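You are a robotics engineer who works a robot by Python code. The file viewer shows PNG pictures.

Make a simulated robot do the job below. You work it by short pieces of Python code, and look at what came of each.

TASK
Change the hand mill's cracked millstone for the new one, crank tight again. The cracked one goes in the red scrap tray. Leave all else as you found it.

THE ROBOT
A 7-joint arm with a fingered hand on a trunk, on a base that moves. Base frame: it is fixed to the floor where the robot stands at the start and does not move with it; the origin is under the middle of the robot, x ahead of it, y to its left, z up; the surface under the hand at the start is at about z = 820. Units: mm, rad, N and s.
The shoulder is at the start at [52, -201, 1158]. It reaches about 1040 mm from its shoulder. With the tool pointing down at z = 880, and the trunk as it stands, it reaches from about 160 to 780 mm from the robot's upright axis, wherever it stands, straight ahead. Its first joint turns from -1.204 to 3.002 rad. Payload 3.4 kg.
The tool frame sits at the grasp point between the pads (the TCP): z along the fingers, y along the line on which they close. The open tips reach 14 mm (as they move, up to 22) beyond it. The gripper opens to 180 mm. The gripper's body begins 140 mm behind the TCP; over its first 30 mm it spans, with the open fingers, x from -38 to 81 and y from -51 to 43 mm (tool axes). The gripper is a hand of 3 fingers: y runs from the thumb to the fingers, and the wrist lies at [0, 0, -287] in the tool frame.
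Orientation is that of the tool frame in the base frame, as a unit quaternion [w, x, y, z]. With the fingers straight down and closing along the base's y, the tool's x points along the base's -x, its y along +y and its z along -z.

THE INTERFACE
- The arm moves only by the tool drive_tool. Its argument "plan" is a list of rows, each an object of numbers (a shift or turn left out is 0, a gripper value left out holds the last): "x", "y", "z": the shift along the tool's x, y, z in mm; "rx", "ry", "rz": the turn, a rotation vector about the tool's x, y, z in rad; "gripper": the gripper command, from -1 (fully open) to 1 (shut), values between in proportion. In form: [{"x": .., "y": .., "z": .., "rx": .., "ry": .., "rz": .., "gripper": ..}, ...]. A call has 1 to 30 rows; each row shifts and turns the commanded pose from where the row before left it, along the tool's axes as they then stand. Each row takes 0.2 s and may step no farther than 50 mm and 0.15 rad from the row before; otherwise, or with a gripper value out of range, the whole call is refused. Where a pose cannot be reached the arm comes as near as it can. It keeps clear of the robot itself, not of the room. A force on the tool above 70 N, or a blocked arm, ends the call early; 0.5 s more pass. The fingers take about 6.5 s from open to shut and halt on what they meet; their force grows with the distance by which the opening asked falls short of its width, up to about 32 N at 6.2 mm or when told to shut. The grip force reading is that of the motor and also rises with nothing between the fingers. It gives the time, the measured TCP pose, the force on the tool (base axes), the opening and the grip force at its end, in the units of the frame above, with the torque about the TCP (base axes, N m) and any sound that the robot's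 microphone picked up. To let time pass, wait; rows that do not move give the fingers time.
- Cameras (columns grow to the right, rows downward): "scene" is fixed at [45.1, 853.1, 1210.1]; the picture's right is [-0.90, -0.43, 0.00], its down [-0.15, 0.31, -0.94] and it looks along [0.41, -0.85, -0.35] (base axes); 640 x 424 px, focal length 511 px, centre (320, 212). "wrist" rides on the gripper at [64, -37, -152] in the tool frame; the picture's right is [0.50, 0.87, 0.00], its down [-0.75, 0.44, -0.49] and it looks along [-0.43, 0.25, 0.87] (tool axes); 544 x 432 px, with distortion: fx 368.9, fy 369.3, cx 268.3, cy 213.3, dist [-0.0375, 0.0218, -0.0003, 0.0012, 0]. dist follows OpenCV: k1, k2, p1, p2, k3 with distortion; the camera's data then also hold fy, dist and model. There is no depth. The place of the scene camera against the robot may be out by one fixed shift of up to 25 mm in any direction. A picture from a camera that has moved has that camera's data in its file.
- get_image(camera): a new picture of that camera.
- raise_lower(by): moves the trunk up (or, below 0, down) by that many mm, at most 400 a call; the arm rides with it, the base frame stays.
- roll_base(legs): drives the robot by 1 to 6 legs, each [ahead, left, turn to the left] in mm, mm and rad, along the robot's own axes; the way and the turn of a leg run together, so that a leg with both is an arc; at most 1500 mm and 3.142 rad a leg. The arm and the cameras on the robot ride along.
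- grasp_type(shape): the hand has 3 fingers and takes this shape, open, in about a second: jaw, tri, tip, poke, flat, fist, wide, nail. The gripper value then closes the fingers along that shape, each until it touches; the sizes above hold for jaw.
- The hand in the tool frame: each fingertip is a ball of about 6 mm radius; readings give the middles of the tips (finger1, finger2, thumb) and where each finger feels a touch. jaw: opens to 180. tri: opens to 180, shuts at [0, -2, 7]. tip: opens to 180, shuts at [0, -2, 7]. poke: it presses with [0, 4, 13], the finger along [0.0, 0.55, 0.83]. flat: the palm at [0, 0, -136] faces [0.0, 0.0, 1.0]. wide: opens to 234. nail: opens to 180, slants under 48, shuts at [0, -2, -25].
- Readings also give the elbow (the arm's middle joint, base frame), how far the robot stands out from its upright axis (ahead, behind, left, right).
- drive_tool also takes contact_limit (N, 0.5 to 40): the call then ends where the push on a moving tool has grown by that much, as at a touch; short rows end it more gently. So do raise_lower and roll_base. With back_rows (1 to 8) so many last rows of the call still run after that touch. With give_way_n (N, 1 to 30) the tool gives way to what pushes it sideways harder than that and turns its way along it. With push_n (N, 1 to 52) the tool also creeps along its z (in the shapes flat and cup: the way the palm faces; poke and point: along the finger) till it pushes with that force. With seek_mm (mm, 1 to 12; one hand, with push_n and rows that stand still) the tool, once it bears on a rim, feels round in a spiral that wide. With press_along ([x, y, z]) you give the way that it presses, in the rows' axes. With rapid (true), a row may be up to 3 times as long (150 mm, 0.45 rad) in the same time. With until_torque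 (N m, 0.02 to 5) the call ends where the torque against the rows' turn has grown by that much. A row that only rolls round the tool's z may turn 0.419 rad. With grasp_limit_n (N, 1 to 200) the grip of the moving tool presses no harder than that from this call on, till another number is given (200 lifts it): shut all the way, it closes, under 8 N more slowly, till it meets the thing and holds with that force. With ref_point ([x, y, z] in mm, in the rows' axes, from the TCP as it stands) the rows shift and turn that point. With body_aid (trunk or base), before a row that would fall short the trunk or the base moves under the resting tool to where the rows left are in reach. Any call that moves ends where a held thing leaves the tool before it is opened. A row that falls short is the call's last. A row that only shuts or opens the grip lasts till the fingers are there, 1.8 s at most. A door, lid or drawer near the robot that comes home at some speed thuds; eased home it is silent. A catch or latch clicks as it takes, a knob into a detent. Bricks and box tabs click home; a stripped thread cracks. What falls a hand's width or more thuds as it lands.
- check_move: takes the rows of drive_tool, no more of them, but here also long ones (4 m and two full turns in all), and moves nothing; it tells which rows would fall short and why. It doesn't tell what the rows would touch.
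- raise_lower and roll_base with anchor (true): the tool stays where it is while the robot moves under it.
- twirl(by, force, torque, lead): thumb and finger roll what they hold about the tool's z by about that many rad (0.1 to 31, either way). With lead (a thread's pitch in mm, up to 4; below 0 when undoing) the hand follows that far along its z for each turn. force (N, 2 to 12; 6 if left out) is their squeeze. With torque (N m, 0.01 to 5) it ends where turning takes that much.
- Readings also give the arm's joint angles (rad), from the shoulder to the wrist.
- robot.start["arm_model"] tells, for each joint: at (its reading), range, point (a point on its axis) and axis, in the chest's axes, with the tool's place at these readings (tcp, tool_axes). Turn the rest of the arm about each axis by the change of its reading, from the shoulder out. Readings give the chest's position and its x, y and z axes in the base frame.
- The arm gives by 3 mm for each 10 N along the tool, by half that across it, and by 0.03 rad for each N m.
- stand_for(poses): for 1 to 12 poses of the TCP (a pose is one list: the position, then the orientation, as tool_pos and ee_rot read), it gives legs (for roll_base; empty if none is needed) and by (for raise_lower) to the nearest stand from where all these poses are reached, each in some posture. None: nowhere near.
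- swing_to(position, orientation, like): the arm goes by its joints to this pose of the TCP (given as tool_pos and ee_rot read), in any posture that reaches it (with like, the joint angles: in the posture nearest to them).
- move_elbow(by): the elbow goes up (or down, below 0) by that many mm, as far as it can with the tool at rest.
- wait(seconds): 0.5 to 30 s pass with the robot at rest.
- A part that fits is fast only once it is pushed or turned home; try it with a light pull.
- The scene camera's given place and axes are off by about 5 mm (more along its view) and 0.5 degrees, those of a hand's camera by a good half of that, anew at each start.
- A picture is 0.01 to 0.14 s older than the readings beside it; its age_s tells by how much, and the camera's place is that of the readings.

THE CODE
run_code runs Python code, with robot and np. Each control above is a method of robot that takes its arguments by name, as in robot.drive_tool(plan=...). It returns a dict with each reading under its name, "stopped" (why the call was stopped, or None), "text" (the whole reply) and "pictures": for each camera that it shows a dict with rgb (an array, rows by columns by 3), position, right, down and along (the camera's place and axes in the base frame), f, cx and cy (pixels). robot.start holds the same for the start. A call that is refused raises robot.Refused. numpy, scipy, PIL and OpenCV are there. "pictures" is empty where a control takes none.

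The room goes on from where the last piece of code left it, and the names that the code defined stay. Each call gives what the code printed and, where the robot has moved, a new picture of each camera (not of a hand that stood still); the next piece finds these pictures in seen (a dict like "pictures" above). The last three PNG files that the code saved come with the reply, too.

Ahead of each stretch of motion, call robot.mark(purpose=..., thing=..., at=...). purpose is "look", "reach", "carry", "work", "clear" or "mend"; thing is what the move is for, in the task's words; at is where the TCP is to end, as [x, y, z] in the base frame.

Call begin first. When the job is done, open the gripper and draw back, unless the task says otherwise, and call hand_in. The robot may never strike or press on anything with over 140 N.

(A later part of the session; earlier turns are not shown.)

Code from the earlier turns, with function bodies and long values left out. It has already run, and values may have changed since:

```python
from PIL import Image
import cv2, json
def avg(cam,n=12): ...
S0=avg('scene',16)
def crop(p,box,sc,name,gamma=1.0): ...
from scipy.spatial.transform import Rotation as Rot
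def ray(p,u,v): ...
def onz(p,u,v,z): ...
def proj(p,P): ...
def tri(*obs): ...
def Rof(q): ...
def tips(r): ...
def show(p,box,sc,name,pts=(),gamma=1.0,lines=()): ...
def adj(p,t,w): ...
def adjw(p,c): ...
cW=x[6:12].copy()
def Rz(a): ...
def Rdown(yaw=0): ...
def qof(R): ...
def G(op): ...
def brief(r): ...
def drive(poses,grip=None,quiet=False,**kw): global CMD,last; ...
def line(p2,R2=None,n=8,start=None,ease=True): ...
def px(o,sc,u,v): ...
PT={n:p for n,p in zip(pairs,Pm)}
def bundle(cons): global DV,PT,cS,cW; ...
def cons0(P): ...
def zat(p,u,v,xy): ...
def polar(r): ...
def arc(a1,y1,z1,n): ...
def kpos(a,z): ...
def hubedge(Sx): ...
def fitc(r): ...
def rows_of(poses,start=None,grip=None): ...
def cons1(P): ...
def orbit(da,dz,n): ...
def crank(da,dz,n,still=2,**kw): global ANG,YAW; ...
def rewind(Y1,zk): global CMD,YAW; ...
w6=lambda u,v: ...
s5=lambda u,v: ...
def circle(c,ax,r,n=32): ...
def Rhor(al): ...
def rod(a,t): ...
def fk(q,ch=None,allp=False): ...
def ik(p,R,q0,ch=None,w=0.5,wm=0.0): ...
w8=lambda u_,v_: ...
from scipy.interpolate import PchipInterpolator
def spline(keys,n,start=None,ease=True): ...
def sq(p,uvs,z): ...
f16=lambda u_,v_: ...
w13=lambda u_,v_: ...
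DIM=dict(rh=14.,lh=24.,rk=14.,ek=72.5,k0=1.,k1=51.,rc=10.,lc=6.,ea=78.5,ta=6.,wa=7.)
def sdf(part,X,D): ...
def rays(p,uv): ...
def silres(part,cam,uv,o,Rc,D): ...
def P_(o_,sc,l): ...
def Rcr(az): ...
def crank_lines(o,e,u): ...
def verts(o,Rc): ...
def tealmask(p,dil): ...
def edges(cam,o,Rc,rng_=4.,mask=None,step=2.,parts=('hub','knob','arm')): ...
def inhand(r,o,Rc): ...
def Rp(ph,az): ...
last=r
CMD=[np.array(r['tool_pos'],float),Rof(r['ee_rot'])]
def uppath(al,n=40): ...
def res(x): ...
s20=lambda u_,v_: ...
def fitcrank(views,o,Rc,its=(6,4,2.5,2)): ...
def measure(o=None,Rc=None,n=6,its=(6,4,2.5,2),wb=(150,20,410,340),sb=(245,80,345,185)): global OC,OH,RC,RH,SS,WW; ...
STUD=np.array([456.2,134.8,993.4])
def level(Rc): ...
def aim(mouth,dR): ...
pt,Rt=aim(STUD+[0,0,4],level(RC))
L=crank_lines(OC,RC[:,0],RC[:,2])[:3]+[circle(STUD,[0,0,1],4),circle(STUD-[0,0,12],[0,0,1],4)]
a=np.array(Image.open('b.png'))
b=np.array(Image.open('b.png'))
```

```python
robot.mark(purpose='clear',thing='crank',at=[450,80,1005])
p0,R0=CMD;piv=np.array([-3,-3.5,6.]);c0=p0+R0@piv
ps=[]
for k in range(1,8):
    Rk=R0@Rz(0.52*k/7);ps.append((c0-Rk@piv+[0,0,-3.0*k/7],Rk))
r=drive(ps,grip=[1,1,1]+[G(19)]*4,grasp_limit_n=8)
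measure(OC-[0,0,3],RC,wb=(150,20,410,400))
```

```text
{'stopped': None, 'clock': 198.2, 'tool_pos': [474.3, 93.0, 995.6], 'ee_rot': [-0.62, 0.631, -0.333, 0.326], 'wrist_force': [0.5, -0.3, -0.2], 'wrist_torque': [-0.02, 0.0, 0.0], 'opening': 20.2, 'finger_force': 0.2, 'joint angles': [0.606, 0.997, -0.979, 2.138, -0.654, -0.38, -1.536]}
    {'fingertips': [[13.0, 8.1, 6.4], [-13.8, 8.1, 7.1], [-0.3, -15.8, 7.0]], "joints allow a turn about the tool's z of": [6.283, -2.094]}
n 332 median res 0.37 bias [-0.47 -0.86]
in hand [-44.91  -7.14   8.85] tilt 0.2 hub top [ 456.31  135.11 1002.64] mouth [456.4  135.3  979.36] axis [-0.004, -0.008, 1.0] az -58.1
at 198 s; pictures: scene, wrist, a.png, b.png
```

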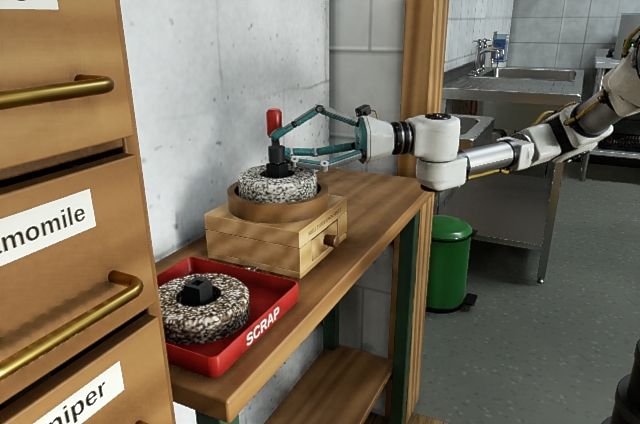

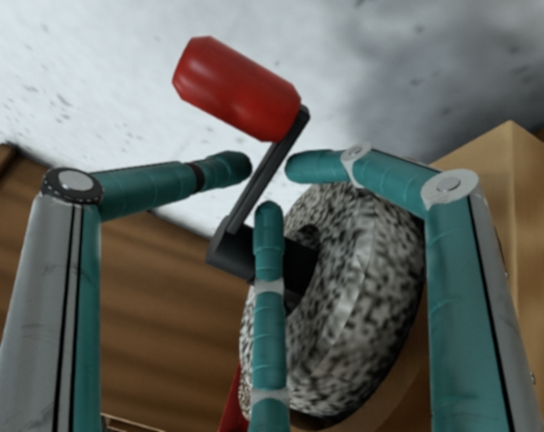

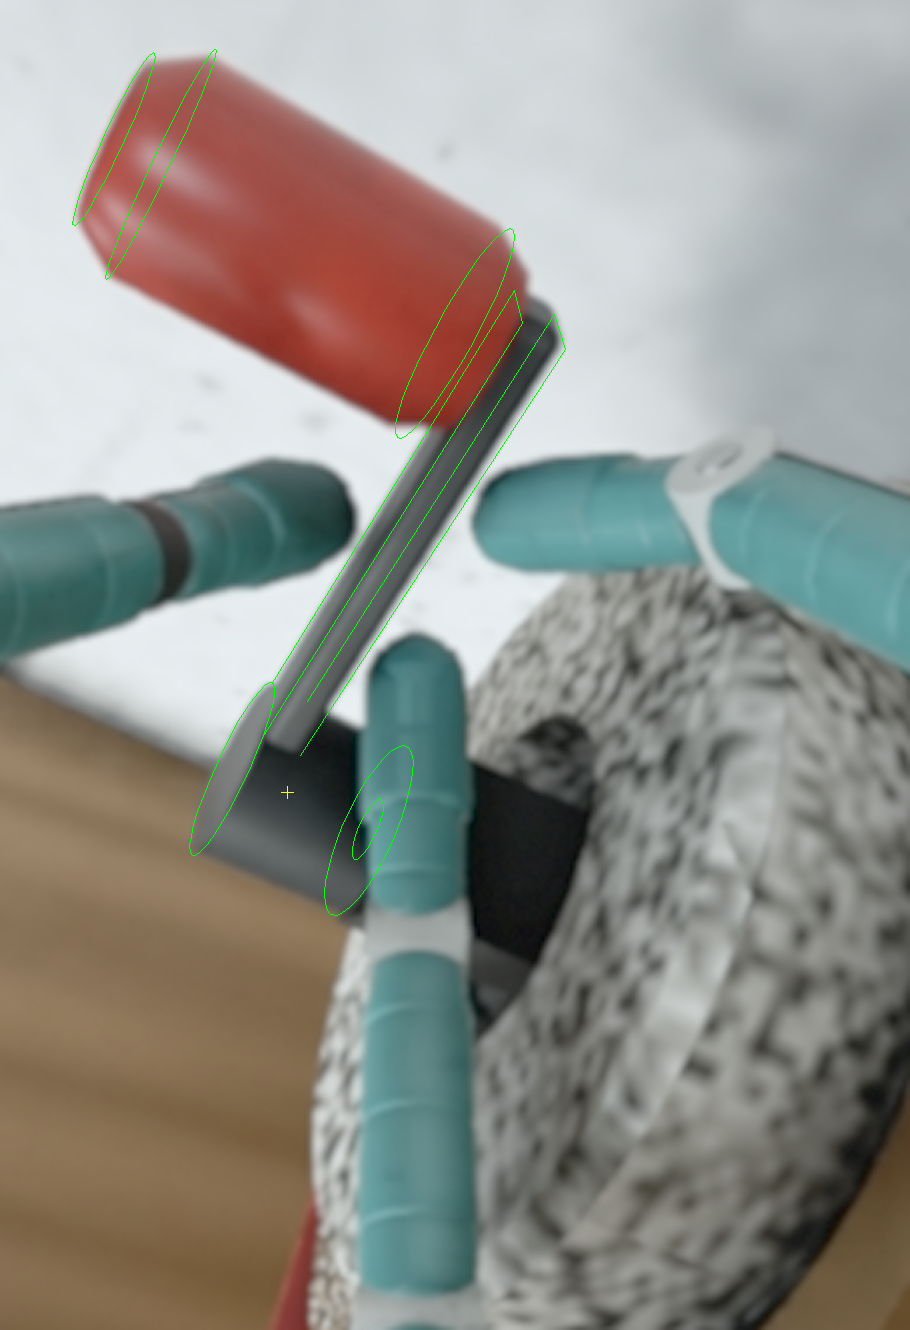

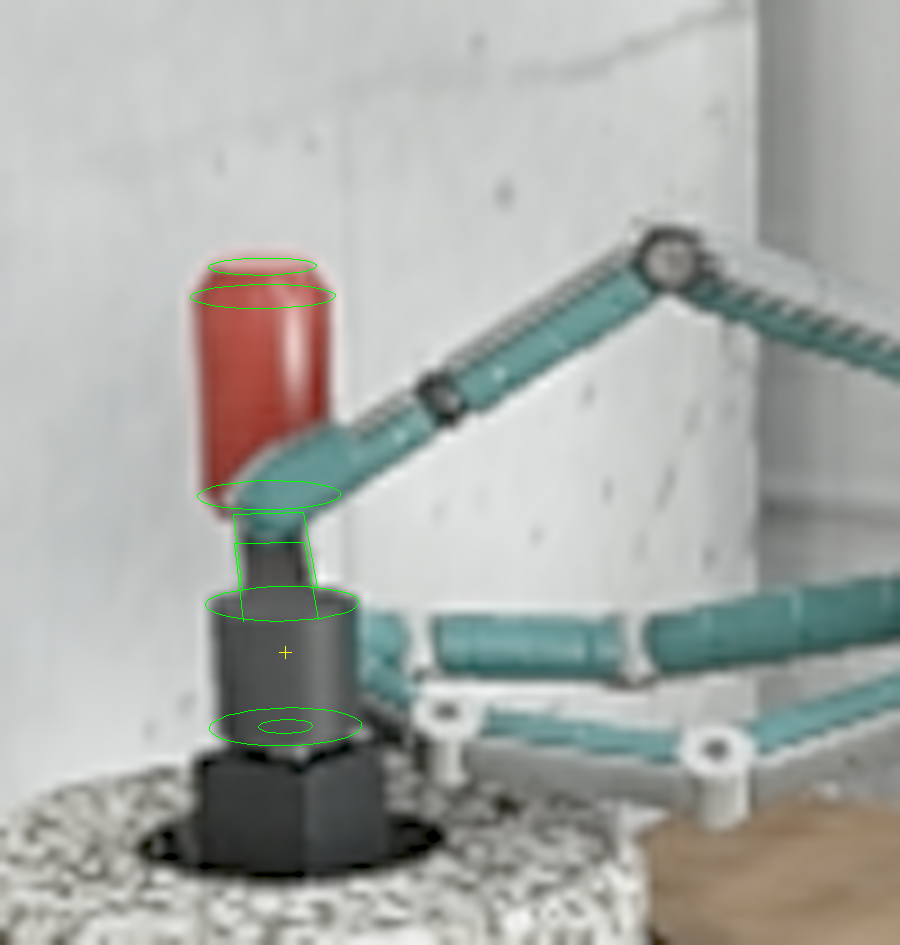

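```python
C=np.array([456.4,134.5]);K=OC+DIM['ek']*RC[:,0];print(K)
Y5=np.radians(100);p0,R0=CMD;zt=R0[:,2]*[1,1,0]
az0=np.arctan2(zt[1],zt[0])
ts=[0,.2,.5,.8,1];P=[p0,p0-34*zt+[0,0,3],p0-36*zt+[0,0,70],[K[0]-6,K[1],1090],[K[0],K[1],1078]]
PH=[np.pi/2,np.pi/2,1.0,.25,0];AZ=[az0,az0,az0-.15,Y5-np.pi/2+.05,Y5-np.pi/2]
t=np.arange(1,29)/28;t=.7*t+.3*t*t*(3-2*t);I=lambda v:PchipInterpolator(ts,np.array(v,float))(t)
dw=Rot.from_matrix(Rp(np.pi/2,az0).T@R0).as_rotvec()
ps=[(p,Rp(a,b)@Rot.from_rotvec(dw*max(0,1-2*t_)).as_matrix()) for p,a,b,t_ in zip(I(P),I(PH),I(AZ),t)]
ck=robot.check_move(plan=rows_of(ps))['text'];print(ck)
th0=np.arctan2(*(K[:2]-C)[::-1])
tst=ps[1::3]+[ps[-1]]+[(np.r_[C+73*np.array([np.cos(th0-a),np.sin(th0-a)]),1030],Rdown(Y5-min(a,3.3)+max(0,a-3.3)*.2)) for a in np.linspace(0,9,19)]
print(robot.check_move(plan=rows_of(tst))['text'])
if ck.startswith('every'):
    robot.mark(purpose='reach',thing='crank knob',at=[K[0],K[1],1031])
    r=drive(ps,grip=[G(19)]*16+[G(44)]*12,grasp_limit_n=200);YAW=Y5;print(r['elbow'],r['stands out'])
    W21=avg('wrist',4);W=adjw(W21,cW)
    show(W21,(100,80,400,340),3.5,'a.png',gamma=0.6,lines=[proj(W,l) for l in crank_lines(OC,RC[:,0],RC[:,2])])
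    S21=avg('scene',8);crop(S21,(250,100,310,185),10,'b.png',0.6)
```

```text
[ 494.87   73.28 1002.29]
every row is in reach
fingertips at the last pose, as now bent (base frame): [[488.0, 59.0, 1071.0], [484.0, 86.0, 1071.0], [510.0, 76.0, 1071.0]]
every row is in reach
fingertips at the last pose, as now bent (base frame): [[386.0, 187.0, 1023.0], [411.0, 176.0, 1023.0], [388.0, 160.0, 1023.0]]
{'stopped': None, 'clock': 204.3, 'tool_pos': [493.5, 72.5, 1078.4], 'ee_rot': [-0.004, 0.766, -0.643, 0.001], 'wrist_force': [-0.2, -0.3, 0.2], 'wrist_torque': [0.0, -0.01, -0.03], 'opening': 44.1, 'finger_force': 0.1, 'joint angles': [2.03, 0.44, -1.553, 1.447, 1.866, -1.77, -2.276]}
    {'fingertips': [[24.8, 14.0, 7.0], [-24.1, 14.2, 7.0], [-0.3, -27.9, 6.5]], "joints allow a turn about the tool's z of": [5.76, -0.698]}
[228.7, -173.0, 1287.6] [733.0, 262.0, 245.0, 411.0]
at 204 s; pictures: scene, wrist, a.png, b.png
```

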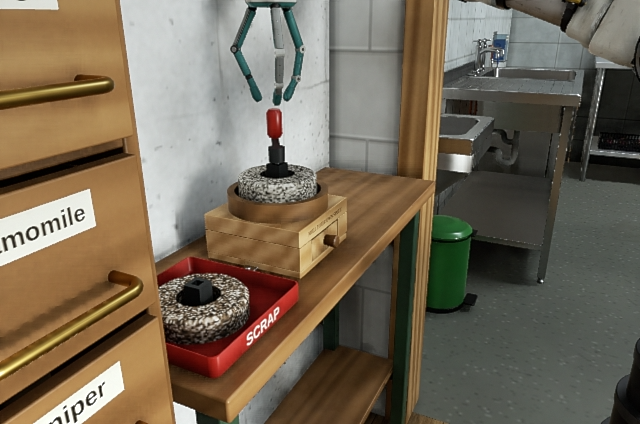

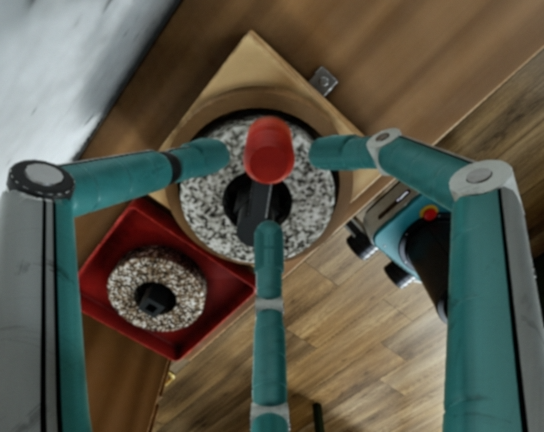

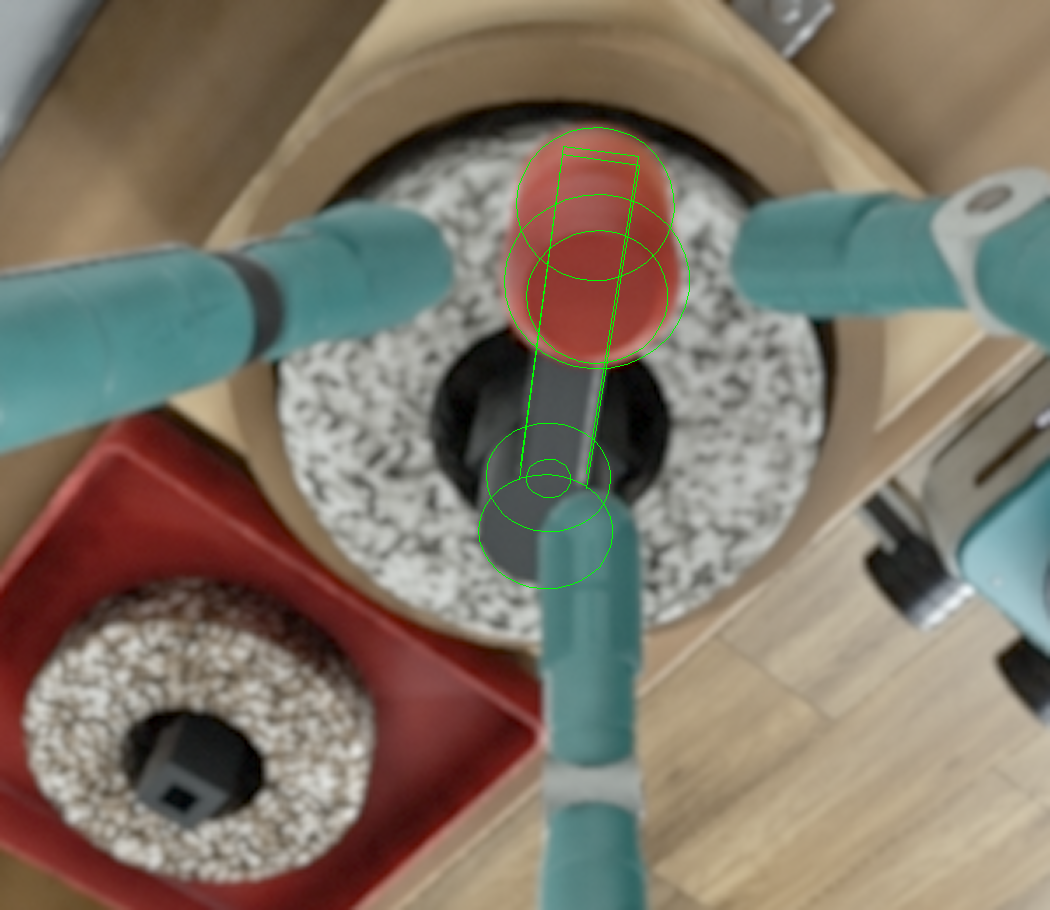

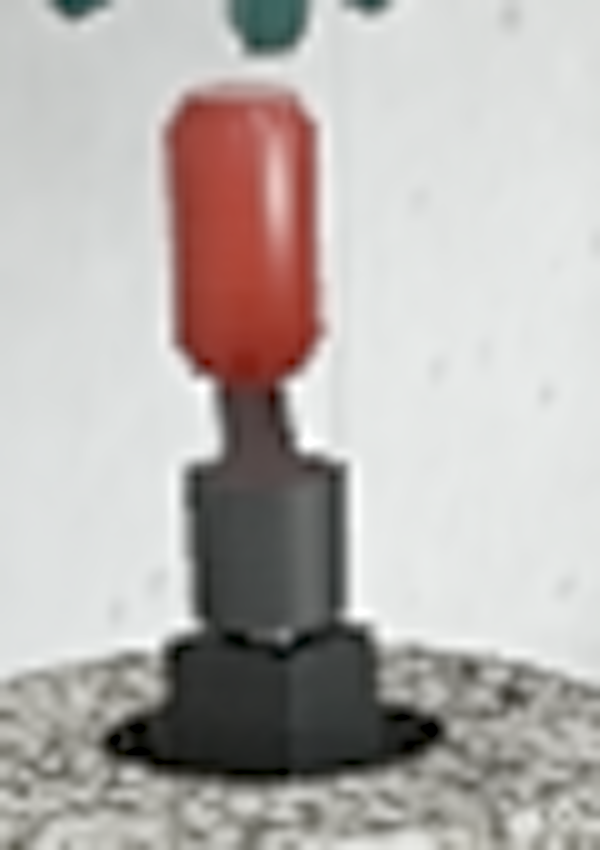

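```python
CMD[0]=(CMD[0]+np.array(last['tool_pos']))/2
r=drive(line([K[0]+.5,K[1]-.3,1031],None,7),grip=G(40),contact_limit=6);pa=np.array(r['tool_pos'])
if not r['stopped']:
    r=drive([tuple(CMD)]*2,grip=G(23),grasp_limit_n=14);print(fitc(r))
    CMD[0]=(pa+np.array(r['tool_pos']))/2
    A0=np.arctan2(*(PT['knob'][:2]-C)[::-1]);ANG=np.arctan2(*(CMD[0][:2]-C)[::-1])-A0+6*np.pi;print(ANG)
    r=crank(-1.2,-1.3,10,still=0,contact_limit=10)
    if r and not r['stopped'] and np.linalg.norm(r['wrist_force'])<8:
        r=crank(-2.1,-0.5,15,still=3)
def hubcrop(name='b.png'):
    Sx=avg('scene',8);crop(Sx,(255,135,300,185),11,name,0.6);a=np.array(Image.open(name));crop(S21,(255,135,300,185),11,name,0.6);b=np.array(Image.open(name));crop(S0,(255,135,300,185),11,name,0.6);c=np.array(Image.open(name));Image.fromarray(np.hstack([b,a,c])).save(name);return Sx
Sx=hubcrop();print(hubedge(Sx),ANG,YAW)
```

```text
{'stopped': None, 'clock': 206.9, 'tool_pos': [496.5, 75.2, 1031.5], 'ee_rot': [0.0, 0.766, -0.643, 0.0], 'wrist_force': [0.5, 0.2, -0.8], 'wrist_torque': [-0.02, 0.02, 0.02], 'opening': 40.7, 'finger_force': 0.1, 'joint angles': [1.965, 0.457, -1.585, 1.497, 1.82, -1.707, -2.262]}
    {'fingertips': [[22.5, 12.2, 7.2], [-23.9, 13.2, 7.4], [0.2, -25.7, 6.8]], "joints allow a turn about the tool's z of": [5.585, -0.698]}
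{'stopped': None, 'clock': 208.5, 'tool_pos': [496.5, 74.8, 1031.0], 'ee_rot': [0.001, 0.767, -0.642, 0.0], 'wrist_force': [-1.4, -1.8, 0.2], 'wrist_torque': [-0.04, -0.01, 0.03], 'opening': 28.2, 'finger_force': 9.6, 'joint angles': [1.963, 0.457, -1.587, 1.497, 1.82, -1.707, -2.262]}
    {'mean force': [-0.41, -0.86, 0.01], 'fingertips': [[16.9, 8.3, 6.5], [-14.4, 7.5, 5.5], [-0.4, -17.1, 6.7]], 'touch': [[13.2, 8.0, 7.2], [-10.7, 5.8, 5.9], [-0.4, -12.9, 6.2]], "joints allow a turn about the tool's z of": [5.585, -0.698]}
(array([1.45, 0.23]), np.float64(17.432278252762117), array([ 496.52,   73.34, 1031.  ]))
19.45717253010364
{'stopped': None, 'clock': 212.5, 'tool_pos': [412.7, 75.7, 1031.0], 'ee_rot': [0.003, -0.27, 0.963, 0.001], 'wrist_force': [1.6, 3.0, 0.5], 'wrist_torque': [0.02, 0.01, 0.09], 'opening': 28.9, 'finger_force': 13.9, 'joint angles': [2.1, 0.586, -1.681, 1.834, 1.936, -1.6, -0.883]}
    {'fingertips': [[16.3, 9.6, 5.7], [-14.4, 7.5, 5.5], [-0.4, -17.1, 6.7]], 'touch': [[11.7, 7.5, 6.2], [-11.5, 6.5, 6.4], [-0.6, -13.2, 5.7]], "joints allow a turn about the tool's z of": [4.363, -2.094]}
radius 73.3 ang 5.659 z 1031.0  Frad -3.4 Ftan -0.5 Fz 0.5
{'stopped': None, 'clock': 216.1, 'tool_pos': [423.3, 199.1, 1029.8], 'ee_rot': [0.002, 0.702, 0.713, 0.001], 'wrist_force': [0.1, 3.2, -1.1], 'wrist_torque': [0.04, 0.04, 0.14], 'opening': 29.2, 'finger_force': 13.9, 'joint angles': [2.265, 0.241, -1.906, 1.616, 2.138, -1.396, 1.211]}
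    {'mean force': [-0.46, 3.26, 0.28], 'fingertips': [[17.2, 8.0, 7.4], [-13.1, 7.8, 4.6], [-0.4, -17.1, 6.7]], 'touch': [[14.3, 7.6, 7.0], [-10.3, 5.8, 4.6], [0.6, -13.6, 6.7]], "joints allow a turn about the tool's z of": [2.269, -4.363]}
radius 72.6 ang 3.630 z 1029.8  Frad 3.1 Ftan -1.1 Fz 0.3
144.7933609958506 16.15717253010364 -1.5546707480056705
at 216 s; pictures: scene, wrist, b.png
```

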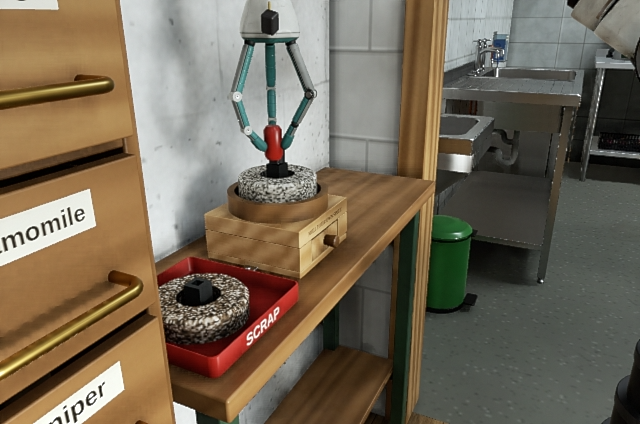

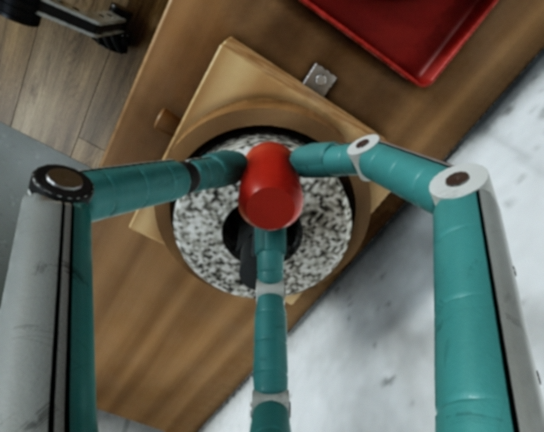

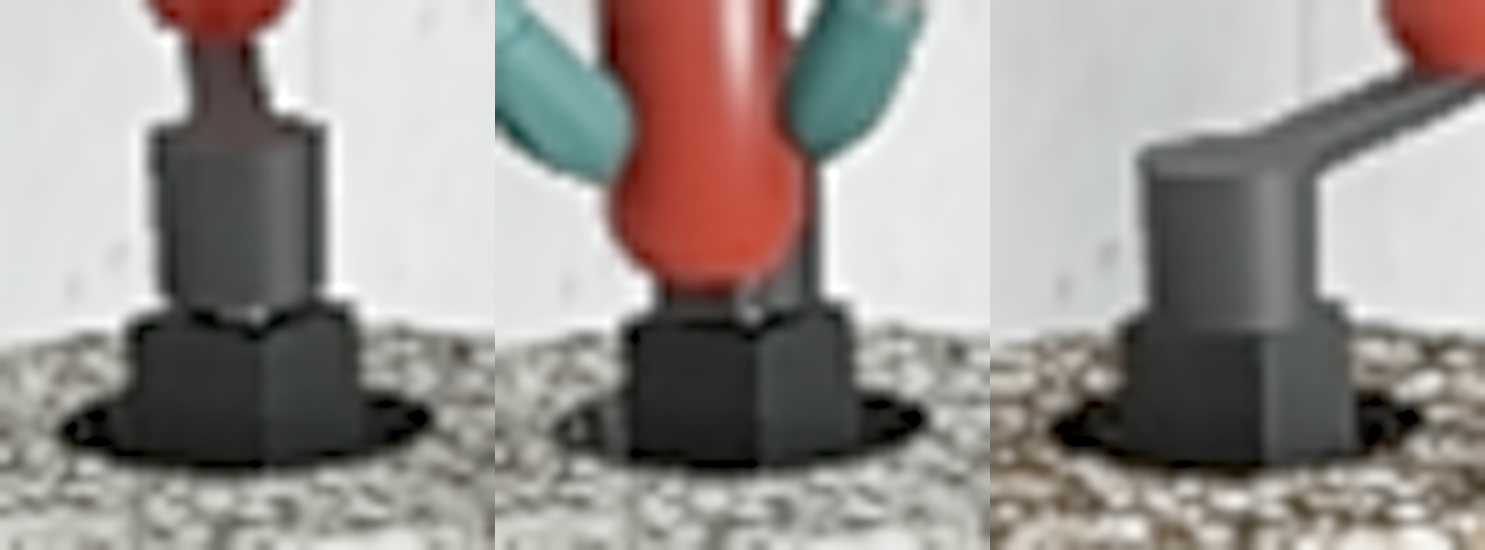

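```python
C=np.array([456.6,135.3]);RK=72.8;A0=np.arctan2(*(PT['knob'][:2]-C)[::-1])
ANG=(np.arctan2(*(CMD[0][:2]+[0,.8]-C)[::-1])-A0)%(2*np.pi)+4*np.pi;print(ANG)
r=drive([tuple(CMD)],grip=G(31),grasp_limit_n=200);print(fitc(r))
def cage(da,dy,n,**kw):
    global ANG,YAW
    ps=arc(ANG+da,YAW+dy,CMD[0][2]+da*.2,n)
    ck=robot.check_move(plan=rows_of(ps))['text']
    if not ck.startswith('every'): print(ck);return None
    robot.mark(purpose='work',thing='crank',at=ps[-1][0].tolist())
    r=drive(ps,**kw);polar(r)
    if not r['stopped']: ANG+=da;YAW+=dy
    return r
def knobpx():
    a=robot.get_image(camera='wrist')['pictures']['wrist']['rgb'].astype(float)[120:260,215:325]
    m=((a[...,0]>a[...,1]*2.2)&(a[...,0]>60)).astype(np.uint8);n,l,st,ce=cv2.connectedComponentsWithStats(m)
    i=1+np.argmax(st[1:,4]);return ce[i]+[215,120],st[i,4]
print(knobpx())
if r['finger_force']<2:
    r=cage(-4.4,0.9,28);print(knobpx())
Sx=hubcrop();print(hubedge(Sx),ANG,YAW)
```

```text
16.162220749677452
{'stopped': None, 'clock': 216.8, 'tool_pos': [424.2, 198.6, 1030.7], 'ee_rot': [0.001, 0.702, 0.712, 0.002], 'wrist_force': [-0.7, 1.3, 1.0], 'wrist_torque': [0.02, 0.0, 0.03], 'opening': 31.7, 'finger_force': 0.1, 'joint angles': [2.265, 0.243, -1.908, 1.618, 2.136, -1.396, 1.211]}
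    {'mean force': [-0.75, 2.42, 0.37], 'fingertips': [[20.0, 9.6, 7.4], [-14.0, 9.3, 4.7], [-0.4, -19.1, 5.3]], 'touch': [[14.2, 7.2, 7.2], None, [1.0, -13.9, 6.1]], "joints allow a turn about the tool's z of": [2.269, -4.363]}
(array([3.08, 0.02]), np.float64(19.438945448629408), array([ 424.18,  201.68, 1030.7 ]))
(array([270.12, 183.86]), np.int32(4006))
{'stopped': None, 'clock': 223.0, 'tool_pos': [403.6, 84.3, 1029.8], 'ee_rot': [0.002, 0.323, 0.946, -0.001], 'wrist_force': [1.8, 0.0, 0.5], 'wrist_torque': [0.03, 0.01, 0.0], 'opening': 31.4, 'finger_force': 0.1, 'joint angles': [2.227, 0.548, -1.834, 1.855, 2.023, -1.492, 0.312]}
    {'fingertips': [[19.0, 10.7, 7.0], [-16.0, 17.3, 7.4], [0.3, -21.6, 7.0]], 'touch': [None, [-14.7, 11.9, 6.8], None], "joints allow a turn about the tool's z of": [3.142, -3.316]}
radius 73.6 ang 5.496 z 1029.8  Frad -1.3 Ftan 1.2 Fz 0.5
(array([253.39, 208.78]), np.int32(3982))
146.7443998941249 11.762220749677452 -0.6546707480056705
at 223 s; pictures: scene, wrist, b.png
```

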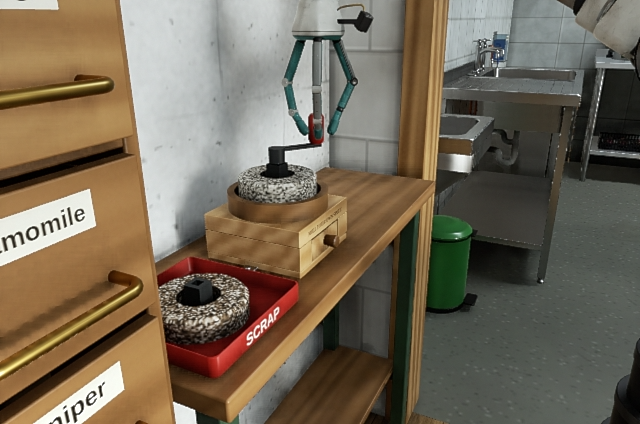

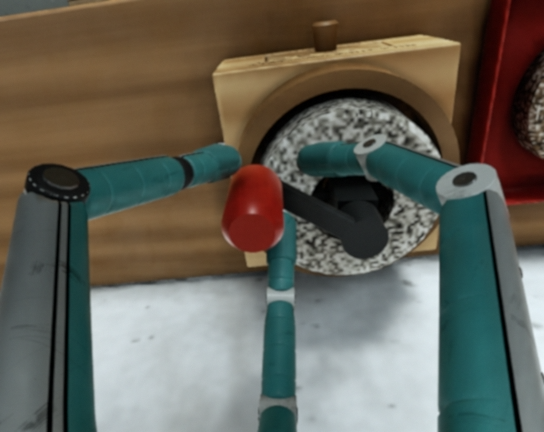

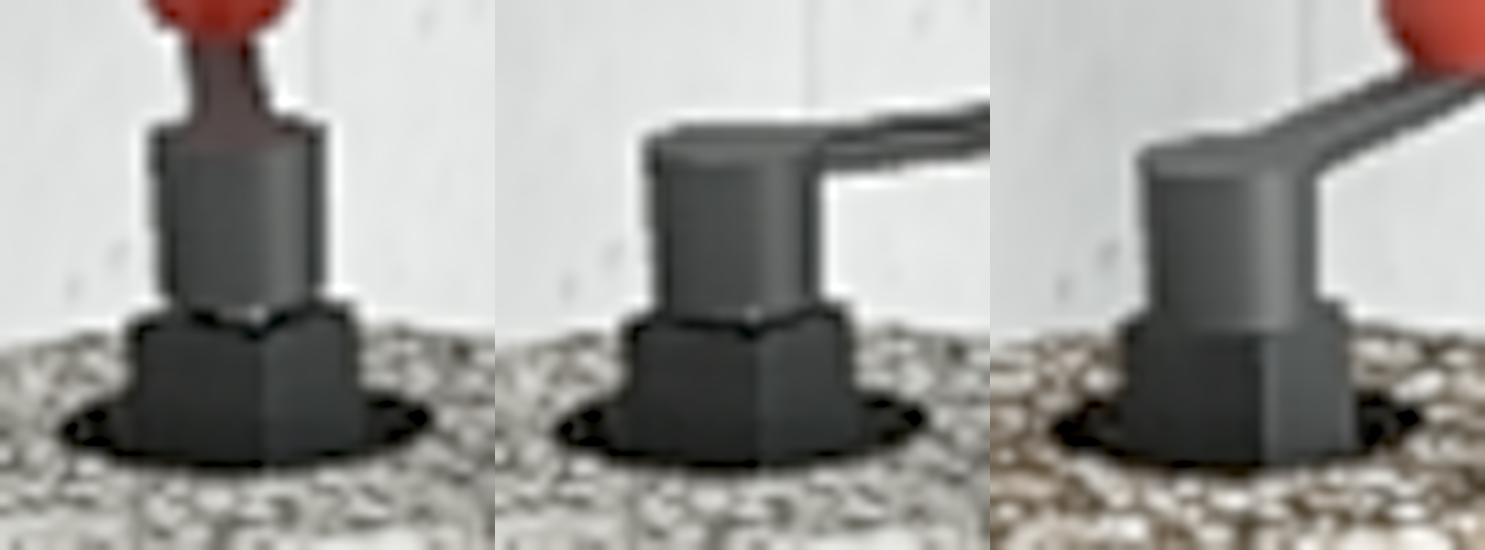

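```python
Wq=adjw(avg('wrist',4),cW);Kq=onz(Wq,252,231.5,1051);print(Kq,np.linalg.norm(Kq[:2]-C))
def rewind(Y1,K=None,op=22):
    global YAW,CMD,ANG
    if K is None: K=fitc(last)[2]
    d=K[:2]-C;K=np.r_[C+RK*d/np.linalg.norm(d),1029]
    ANG+=np.angle(np.exp(1j*(np.arctan2(d[1],d[0])-A0-ANG)))
    robot.mark(purpose='work',thing='crank',at=K.tolist())
    r=drive([tuple(CMD)],grip=G(44),quiet=True)
    CMD=[(CMD[0]+np.array(r['tool_pos']))/2,CMD[1]]
    sg=np.sign(Y1-YAW);n=int(np.ceil((abs(Y1-YAW)-0.1)/0.41))
    ps=[((CMD[0]+K)/2,Rdown(YAW+sg*.02))]+[(K,Rdown(y)) for y in np.linspace(YAW+sg*0.1,Y1,n+1)]
    r=drive(ps,quiet=True)
    if r['stopped']: brief(r);return False
    YAW=Y1;pa=np.array(r['tool_pos']);kp=knobpx();print(kp)
    if np.linalg.norm(kp[0]-[268,185])>14: return False
    r=drive([tuple(CMD)]*2,grip=G(op));print(fitc(r))
    CMD=[(pa+np.array(r['tool_pos'])+CMD[0])/3,CMD[1]]
    return 22<r['opening']<31 and r['finger_force']>8
if rewind(2.5,Kq):
    r=crank(-3.0,-0.7,21,still=0)
    if r and not r['stopped'] and np.linalg.norm(r['wrist_force'])<9:
        r=crank(-3.1,-0.6,21,still=2)
Sx=hubcrop();print(hubedge(Sx),ANG,YAW)
```

```text
[ 411.25   75.36 1051.  ] 75.1591742497547
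(array([266.9 , 192.58]), np.int32(4119))
{'stopped': None, 'clock': 228.3, 'tool_pos': [412.4, 75.1, 1029.8], 'ee_rot': [0.003, 0.949, -0.316, 0.0], 'wrist_force': [1.5, 0.1, -0.4], 'wrist_torque': [-0.02, 0.02, -0.02], 'opening': 29.1, 'finger_force': 22.6, 'joint angles': [1.955, 0.59, -1.503, 1.834, 1.852, -1.728, -2.794]}
    {'mean force': [1.08, -0.09, 0.09], 'fingertips': [[13.9, 6.8, 4.8], [-15.0, 10.1, 5.5], [0.3, -16.0, 5.1]], 'touch': [[10.8, 7.0, 5.6], [-13.4, 7.6, 6.5], [-1.3, -13.4, 4.2]], "joints allow a turn about the tool's z of": [6.283, -0.175]}
(array([-1.46,  0.5 ]), np.float64(16.59763723555166), array([ 410.93,   75.57, 1029.8 ]))
{'stopped': None, 'clock': 233.1, 'tool_pos': [490.3, 202.0, 1028.9], 'ee_rot': [0.0, 0.25, 0.968, -0.001], 'wrist_force': [-0.8, -4.5, 1.6], 'wrist_torque': [-0.04, -0.03, 0.17], 'opening': 29.1, 'finger_force': 32.1, 'joint angles': [2.124, 0.159, -1.82, 1.325, 2.039, -1.525, 0.031]}
    {'fingertips': [[11.8, 6.1, 5.3], [-15.7, 8.9, 5.8], [-0.1, -16.9, 5.1]], 'touch': [[10.2, 5.4, 5.2], [-14.7, 7.1, 6.0], [-1.4, -15.5, 5.1]], "joints allow a turn about the tool's z of": [3.316, -2.967]}
radius 74.7 ang 2.691 z 1028.9  Frad -4.4 Ftan -1.3 Fz 1.6
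{'stopped': None, 'clock': 238.2, 'tool_pos': [423.2, 69.5, 1028.6], 'ee_rot': [0.002, 0.974, -0.228, 0.0], 'wrist_force': [-1.2, -2.1, -0.9], 'wrist_torque': [-0.06, 0.07, 0.11], 'opening': 28.8, 'finger_force': 32.2, 'joint angles': [2.531, 0.354, -2.288, 1.758, 2.337, -1.206, 2.983]}
    {'mean force': [-1.7, -2.24, -0.12], 'fingertips': [[11.9, 9.1, 4.6], [-17.2, 8.7, 5.1], [-0.1, -16.3, 5.7]], 'touch': [[9.5, 8.2, 4.8], [-15.0, 6.4, 5.8], [-1.0, -13.3, 5.5]], "joints allow a turn about the tool's z of": [0.175, -6.283]}
radius 73.8 ang 5.831 z 1028.6  Frad 2.8 Ftan -0.5 Fz -0.1
147.37210701282254 5.835759854327788 -3.6
at 238 s; pictures: scene, wrist, b.png
```

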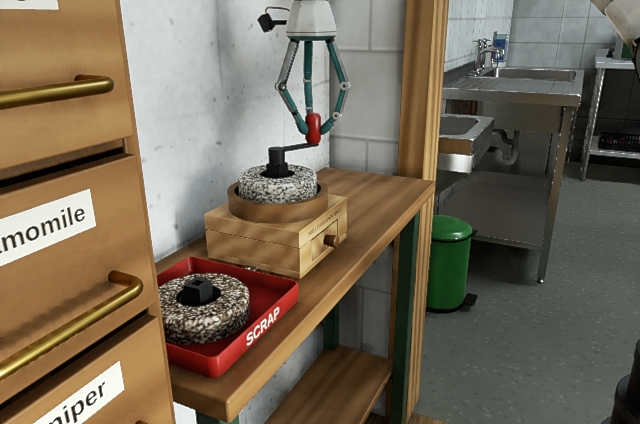

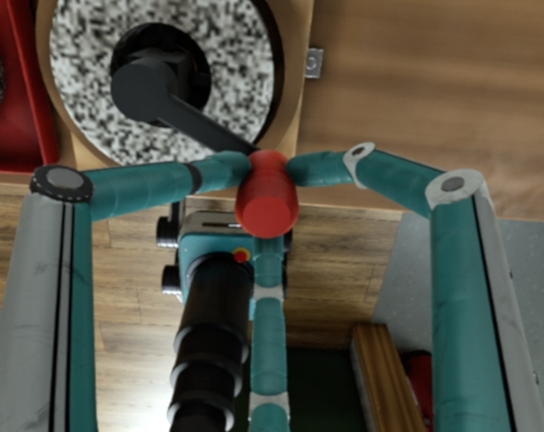

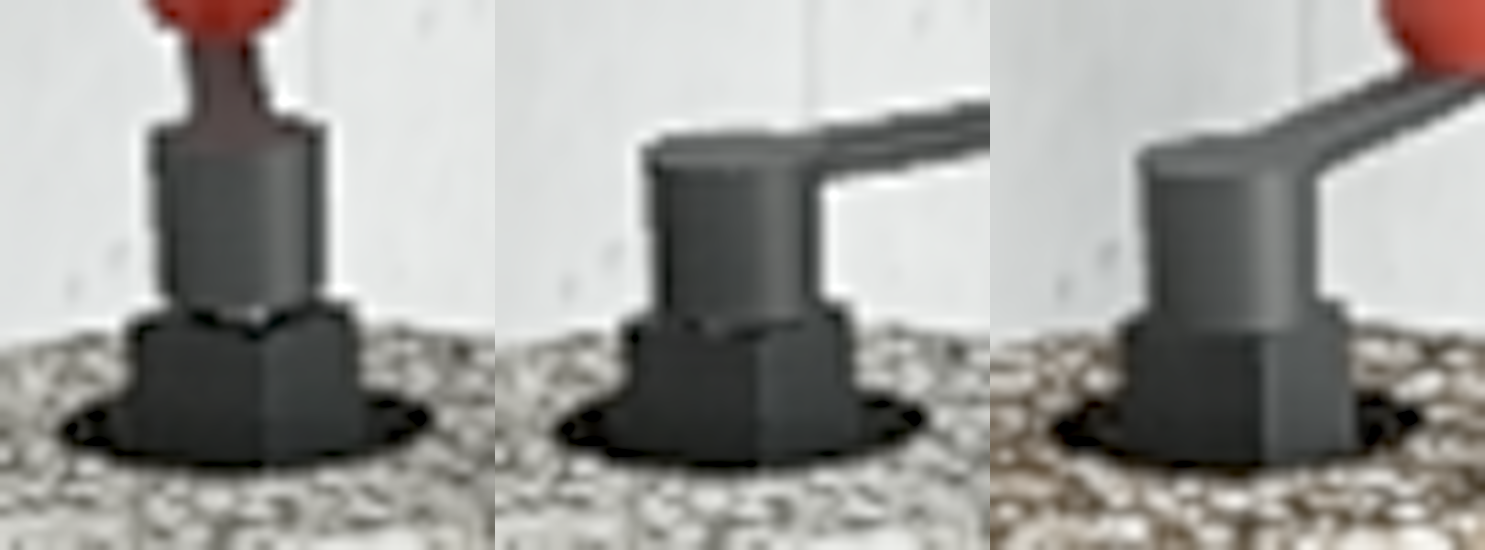

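```python
C=np.array([456.5,134.5]);RK=73.2
if rewind(2.55):
    r=crank(-2.8,-0.6,20,still=0)
    if r and not r['stopped'] and np.linalg.norm(r['wrist_force'])<9:
        r=crank(-3.2,-0.6,28,still=2,contact_limit=9)
def torque(r):
    p=np.array(r['tool_pos']);d=p[:2]-C;F=np.array(r['wrist_force']);return (d[0]*F[1]-d[1]*F[0])/1000+r['wrist_torque'][2]
print('torque',torque(last),fitc(last))
Sx=hubcrop();print(hubedge(Sx),ANG,YAW)
```

```text
(array([269.69, 190.73]), np.int32(4078))
{'stopped': None, 'clock': 245.1, 'tool_pos': [421.1, 72.1, 1029.0], 'ee_rot': [0.0, 0.956, -0.294, -0.001], 'wrist_force': [0.5, 0.8, 0.4], 'wrist_torque': [-0.06, 0.08, -0.08], 'opening': 28.5, 'finger_force': 31.9, 'joint angles': [1.965, 0.593, -1.517, 1.815, 1.854, -1.719, -2.869]}
    {'mean force': [0.16, -0.06, -0.04], 'fingertips': [[14.3, 9.8, 6.2], [-15.1, 8.2, 6.5], [-0.1, -16.0, 5.3]], 'touch': [[11.3, 8.3, 5.9], [-12.6, 7.1, 6.2], [-1.1, -13.0, 4.7]], "joints allow a turn about the tool's z of": [6.283, -0.175]}
(array([0.04, 0.84]), np.float64(16.83874750405468), array([ 420.67,   71.38, 1029.  ]))
{'stopped': None, 'clock': 249.7, 'tool_pos': [468.5, 206.4, 1028.0], 'ee_rot': [-0.002, 0.13, 0.992, 0.001], 'wrist_force': [-2.1, -1.4, 0.5], 'wrist_torque': [0.0, 0.01, -0.11], 'opening': 28.5, 'finger_force': 32.6, 'joint angles': [2.128, 0.192, -1.789, 1.422, 2.028, -1.522, -0.14]}
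    {'fingertips': [[14.8, 8.9, 6.1], [-13.1, 7.2, 6.3], [-0.1, -16.0, 5.3]], 'touch': [[13.0, 6.2, 6.2], [-10.4, 6.7, 5.9], [0.0, -13.7, 5.8]], "joints allow a turn about the tool's z of": [3.491, -2.793]}
radius 72.9 ang 2.993 z 1028.0  Frad -1.7 Ftan 1.8 Fz 0.5
{'stopped': None, 'clock': 259.6, 'tool_pos': [440.6, 62.5, 1027.9], 'ee_rot': [-0.002, 0.987, -0.158, 0.002], 'wrist_force': [3.0, 0.3, -0.8], 'wrist_torque': [0.01, -0.01, -0.1], 'opening': 27.2, 'finger_force': 28.0, 'joint angles': [2.487, 0.375, -2.26, 1.709, 2.3, -1.236, 2.824]}
    {'mean force': [3.15, -0.28, -1.39], 'fingertips': [[14.8, 8.9, 6.1], [-14.2, 9.2, 6.1], [-0.1, -16.0, 5.3]], 'touch': [[12.9, 7.0, 6.2], [-10.5, 8.0, 5.7], [0.3, -12.9, 5.1]], "joints allow a turn about the tool's z of": [0.349, -6.109]}
radius 73.7 ang 6.083 z 1027.9  Frad -0.4 Ftan 3.1 Fz -1.4
torque 0.11123000000000002 (array([0.21, 0.72]), np.float64(16.72318319559681), array([ 440.58,   61.75, 1027.9 ]))
147.88361357999787 -0.20754483681837232 -3.45
at 260 s; pictures: scene, wrist, b.png
```

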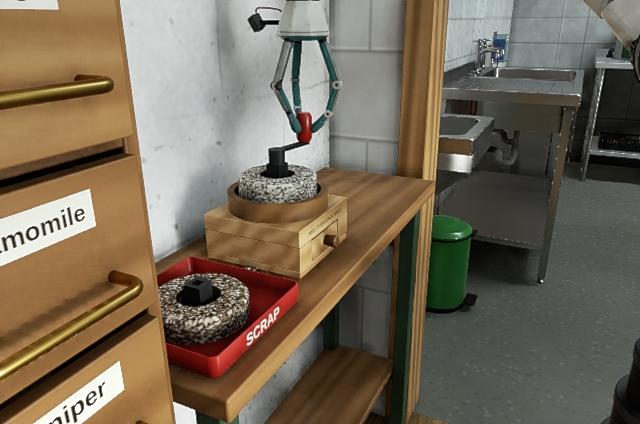

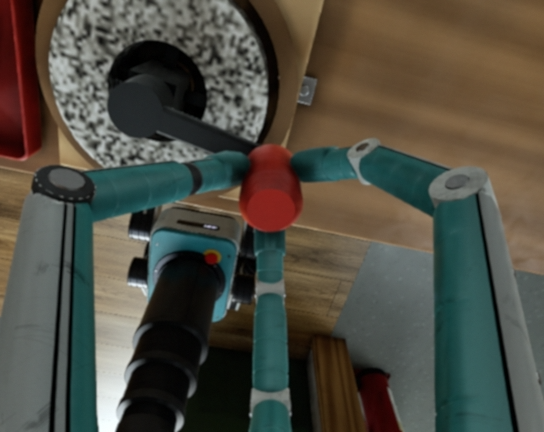

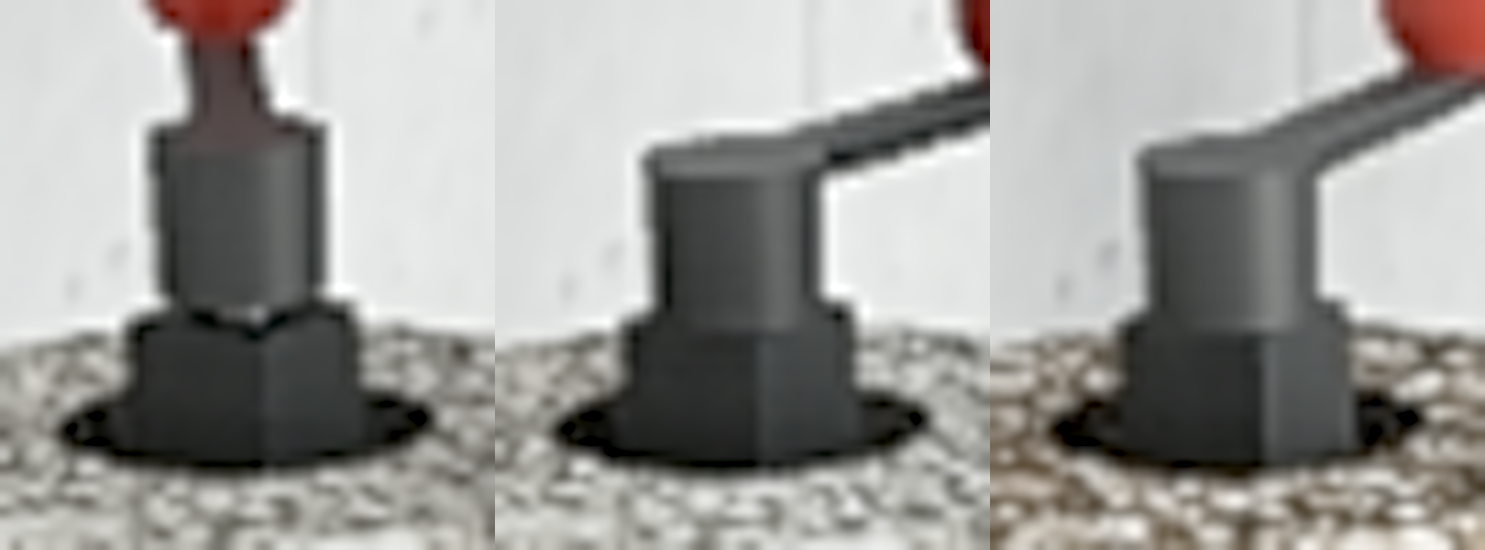

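```python
def mtorque(r):
    p=np.array(r['tool_pos']);d=p[:2]-C;F=np.array(r.get('mean force',r['wrist_force']));return (d[0]*F[1]-d[1]*F[0])/1000+r['wrist_torque'][2]
def kang(r):
    d=fitc(r)[2][:2]-C;return np.angle(np.exp(1j*(np.arctan2(d[1],d[0])-A0)))
if rewind(np.radians(78)):
    r=crank(-0.35,0,8,still=3,contact_limit=8)
    print('torque',mtorque(r),'knob angle',kang(r),fitc(r));print(r['text'])
```

```text
(array([267.14, 186.53]), np.int32(3999))
{'stopped': None, 'clock': 266.0, 'tool_pos': [440.0, 63.6, 1028.6], 'ee_rot': [0.0, -0.63, 0.777, -0.002], 'wrist_force': [1.5, 2.0, 0.5], 'wrist_torque': [0.05, 0.05, 0.04], 'opening': 26.4, 'finger_force': 23.3, 'joint angles': [2.035, 0.572, -1.628, 1.744, 1.883, -1.658, -1.756]}
    {'mean force': [0.64, 0.47, -0.01], 'fingertips': [[13.9, 9.1, 5.8], [-13.6, 8.9, 5.2], [0.3, -17.2, 5.9]], 'touch': [[12.6, 6.5, 5.8], [-11.6, 7.2, 6.2], [1.0, -14.6, 5.8]], "joints allow a turn about the tool's z of": [5.236, -1.222]}
(array([ 0.22, -0.49]), np.float64(16.70841583232365), array([ 440.44,   63.28, 1028.6 ]))
{'stopped': None, 'clock': 268.4, 'tool_pos': [418.5, 72.8, 1029.3], 'ee_rot': [0.0, -0.484, 0.875, -0.001], 'wrist_force': [3.7, 1.3, -0.4], 'wrist_torque': [0.0, 0.0, 0.1], 'opening': 26.8, 'finger_force': 24.4, 'joint angles': [2.059, 0.586, -1.635, 1.82, 1.911, -1.639, -1.346]}
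    {'mean force': [3.9, 1.77, -0.01], 'fingertips': [[13.9, 8.3, 6.5], [-13.1, 8.3, 5.8], [0.2, -18.4, 5.7]], 'touch': [[13.7, 6.0, 6.2], [-10.0, 6.5, 6.2], [0.7, -16.4, 5.5]], "joints allow a turn about the tool's z of": [4.887, -1.571]}
radius 72.5 ang 5.748 z 1029.3  Frad -3.6 Ftan 2.4 Fz -0.0
torque 0.27337 knob angle -0.5124807421466213 (array([ 0.4 , -1.64]), np.float64(16.763365404956545), array([ 419.67,   71.59, 1029.3 ]))
clock: 268.4
tool_pos: [418.5, 72.8, 1029.3]
ee_rot: [0.0, -0.484, 0.875, -0.001]
wrist_force: [3.7, 1.3, -0.4]
mean force: [3.9, 1.77, -0.01]
wrist_torque: [0.0, 0.0, 0.1]
opening: 26.8
finger_force: 24.4
shape: jaw
fingertips: [[13.9, 8.3, 6.5], [-13.1, 8.3, 5.8], [0.2, -18.4, 5.7]]
touch: [[13.7, 6.0, 6.2], [-10.0, 6.5, 6.2], [0.7, -16.4, 5.5]]
joint angles: [2.059, 0.586, -1.635, 1.82, 1.911, -1.639, -1.346]
elbow: [203.1, -223.5, 1285.4]
joints allow a turn about the tool's z of: [4.887, -1.571]
trunk travel left (down, up): [-268.0, 274.0]
robot x, y, heading: [-164.6, 162.7, 0.0]
stands out: [646.0, 262.0, 245.0, 459.0]
chest position: [-124.7, 159.1, 1162.1]
chest axes: [[0.9941, 0.0004, -0.1081], [0.0, 1.0, 0.0031], [0.1081, -0.003, 0.9941]]
at 268 s; pictures: scene, wrist
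```

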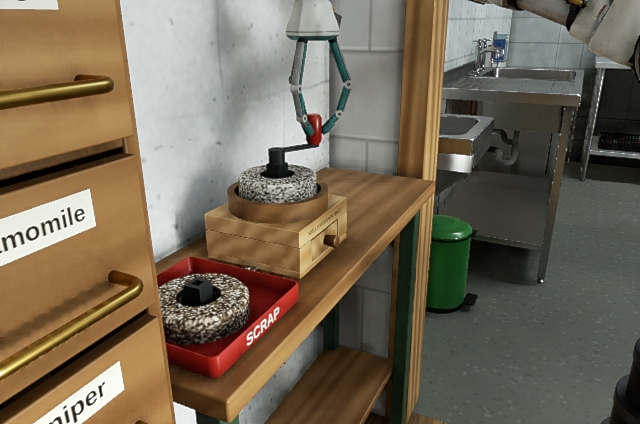

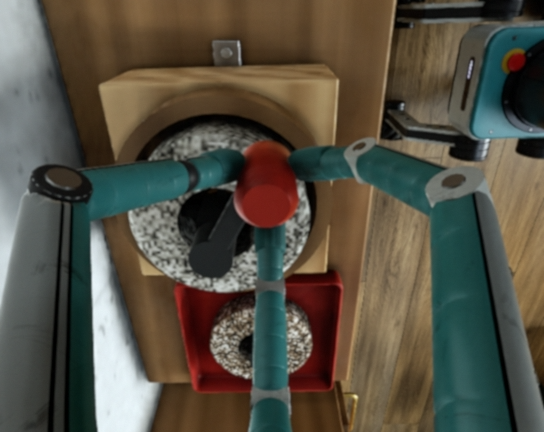

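```python
r=crank(-0.18,0,5,still=3,contact_limit=10)
print('torque',mtorque(r),'knob angle',kang(r),fitc(r))
```

```text
{'stopped': None, 'clock': 270.7, 'tool_pos': [407.4, 81.2, 1028.7], 'ee_rot': [0.001, -0.404, 0.915, -0.002], 'wrist_force': [3.2, 1.9, -0.3], 'wrist_torque': [-0.01, 0.01, 0.19], 'opening': 27.6, 'finger_force': 28.1, 'joint angles': [2.087, 0.579, -1.663, 1.85, 1.932, -1.613, -1.141]}
    {'mean force': [4.23, 0.71, 0.13], 'fingertips': [[14.6, 7.0, 5.9], [-12.6, 6.6, 5.7], [0.3, -20.0, 5.6]], 'touch': [[13.2, 5.6, 5.3], [-10.1, 4.9, 5.7], [1.3, -17.1, 5.9]], "joints allow a turn about the tool's z of": [4.712, -1.92]}
radius 72.5 ang 5.556 z 1028.7  Frad -3.4 Ftan 2.6 Fz 0.1
torque 0.380598 knob angle -0.6842848358797038 (array([ 1.15, -3.16]), np.float64(16.85978810721941), array([ 408.96,   78.22, 1028.71]))
at 271 s; pictures: scene, wrist
```

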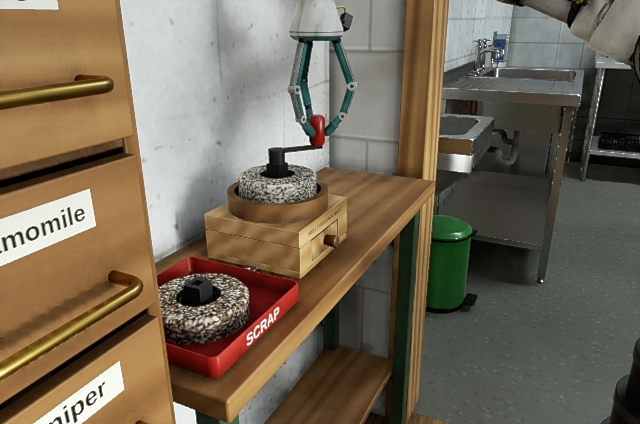

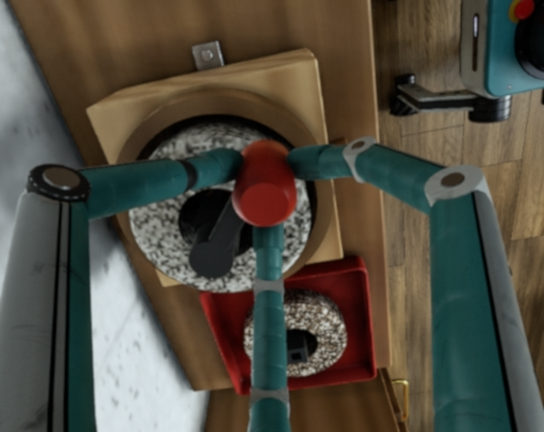

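```python
r=crank(-0.36,0,8,still=3,contact_limit=8)
print('torque',mtorque(r),'knob angle',kang(r),fitc(r))
```

```text
{'stopped': None, 'clock': 273.0, 'tool_pos': [392.5, 98.0, 1028.7], 'ee_rot': [0.0, -0.234, 0.972, -0.004], 'wrist_force': [3.4, -6.0, 0.2], 'wrist_torque': [-0.06, -0.06, 0.12], 'opening': 27.9, 'finger_force': 31.2, 'joint angles': [2.126, 0.548, -1.696, 1.883, 1.96, -1.574, -0.735]}
    {'mean force': [4.5, -4.95, -0.13], 'fingertips': [[14.3, 4.5, 5.7], [-13.8, 4.6, 6.1], [-0.4, -20.9, 6.5]], 'touch': [[11.9, 3.2, 6.0], [-11.3, 3.7, 5.9], [-0.5, -18.1, 5.8]], "joints allow a turn about the tool's z of": [4.189, -2.269]}
radius 73.7 ang 5.248 z 1028.7  Frad -1.5 Ftan 6.5 Fz -0.1
torque 0.6010500000000001 knob angle -0.9775497259043263 (array([ 0.22, -4.3 ]), np.float64(16.60731586010397), array([ 394.26,   94.07, 1028.73]))
at 273 s; pictures: scene, wrist
```

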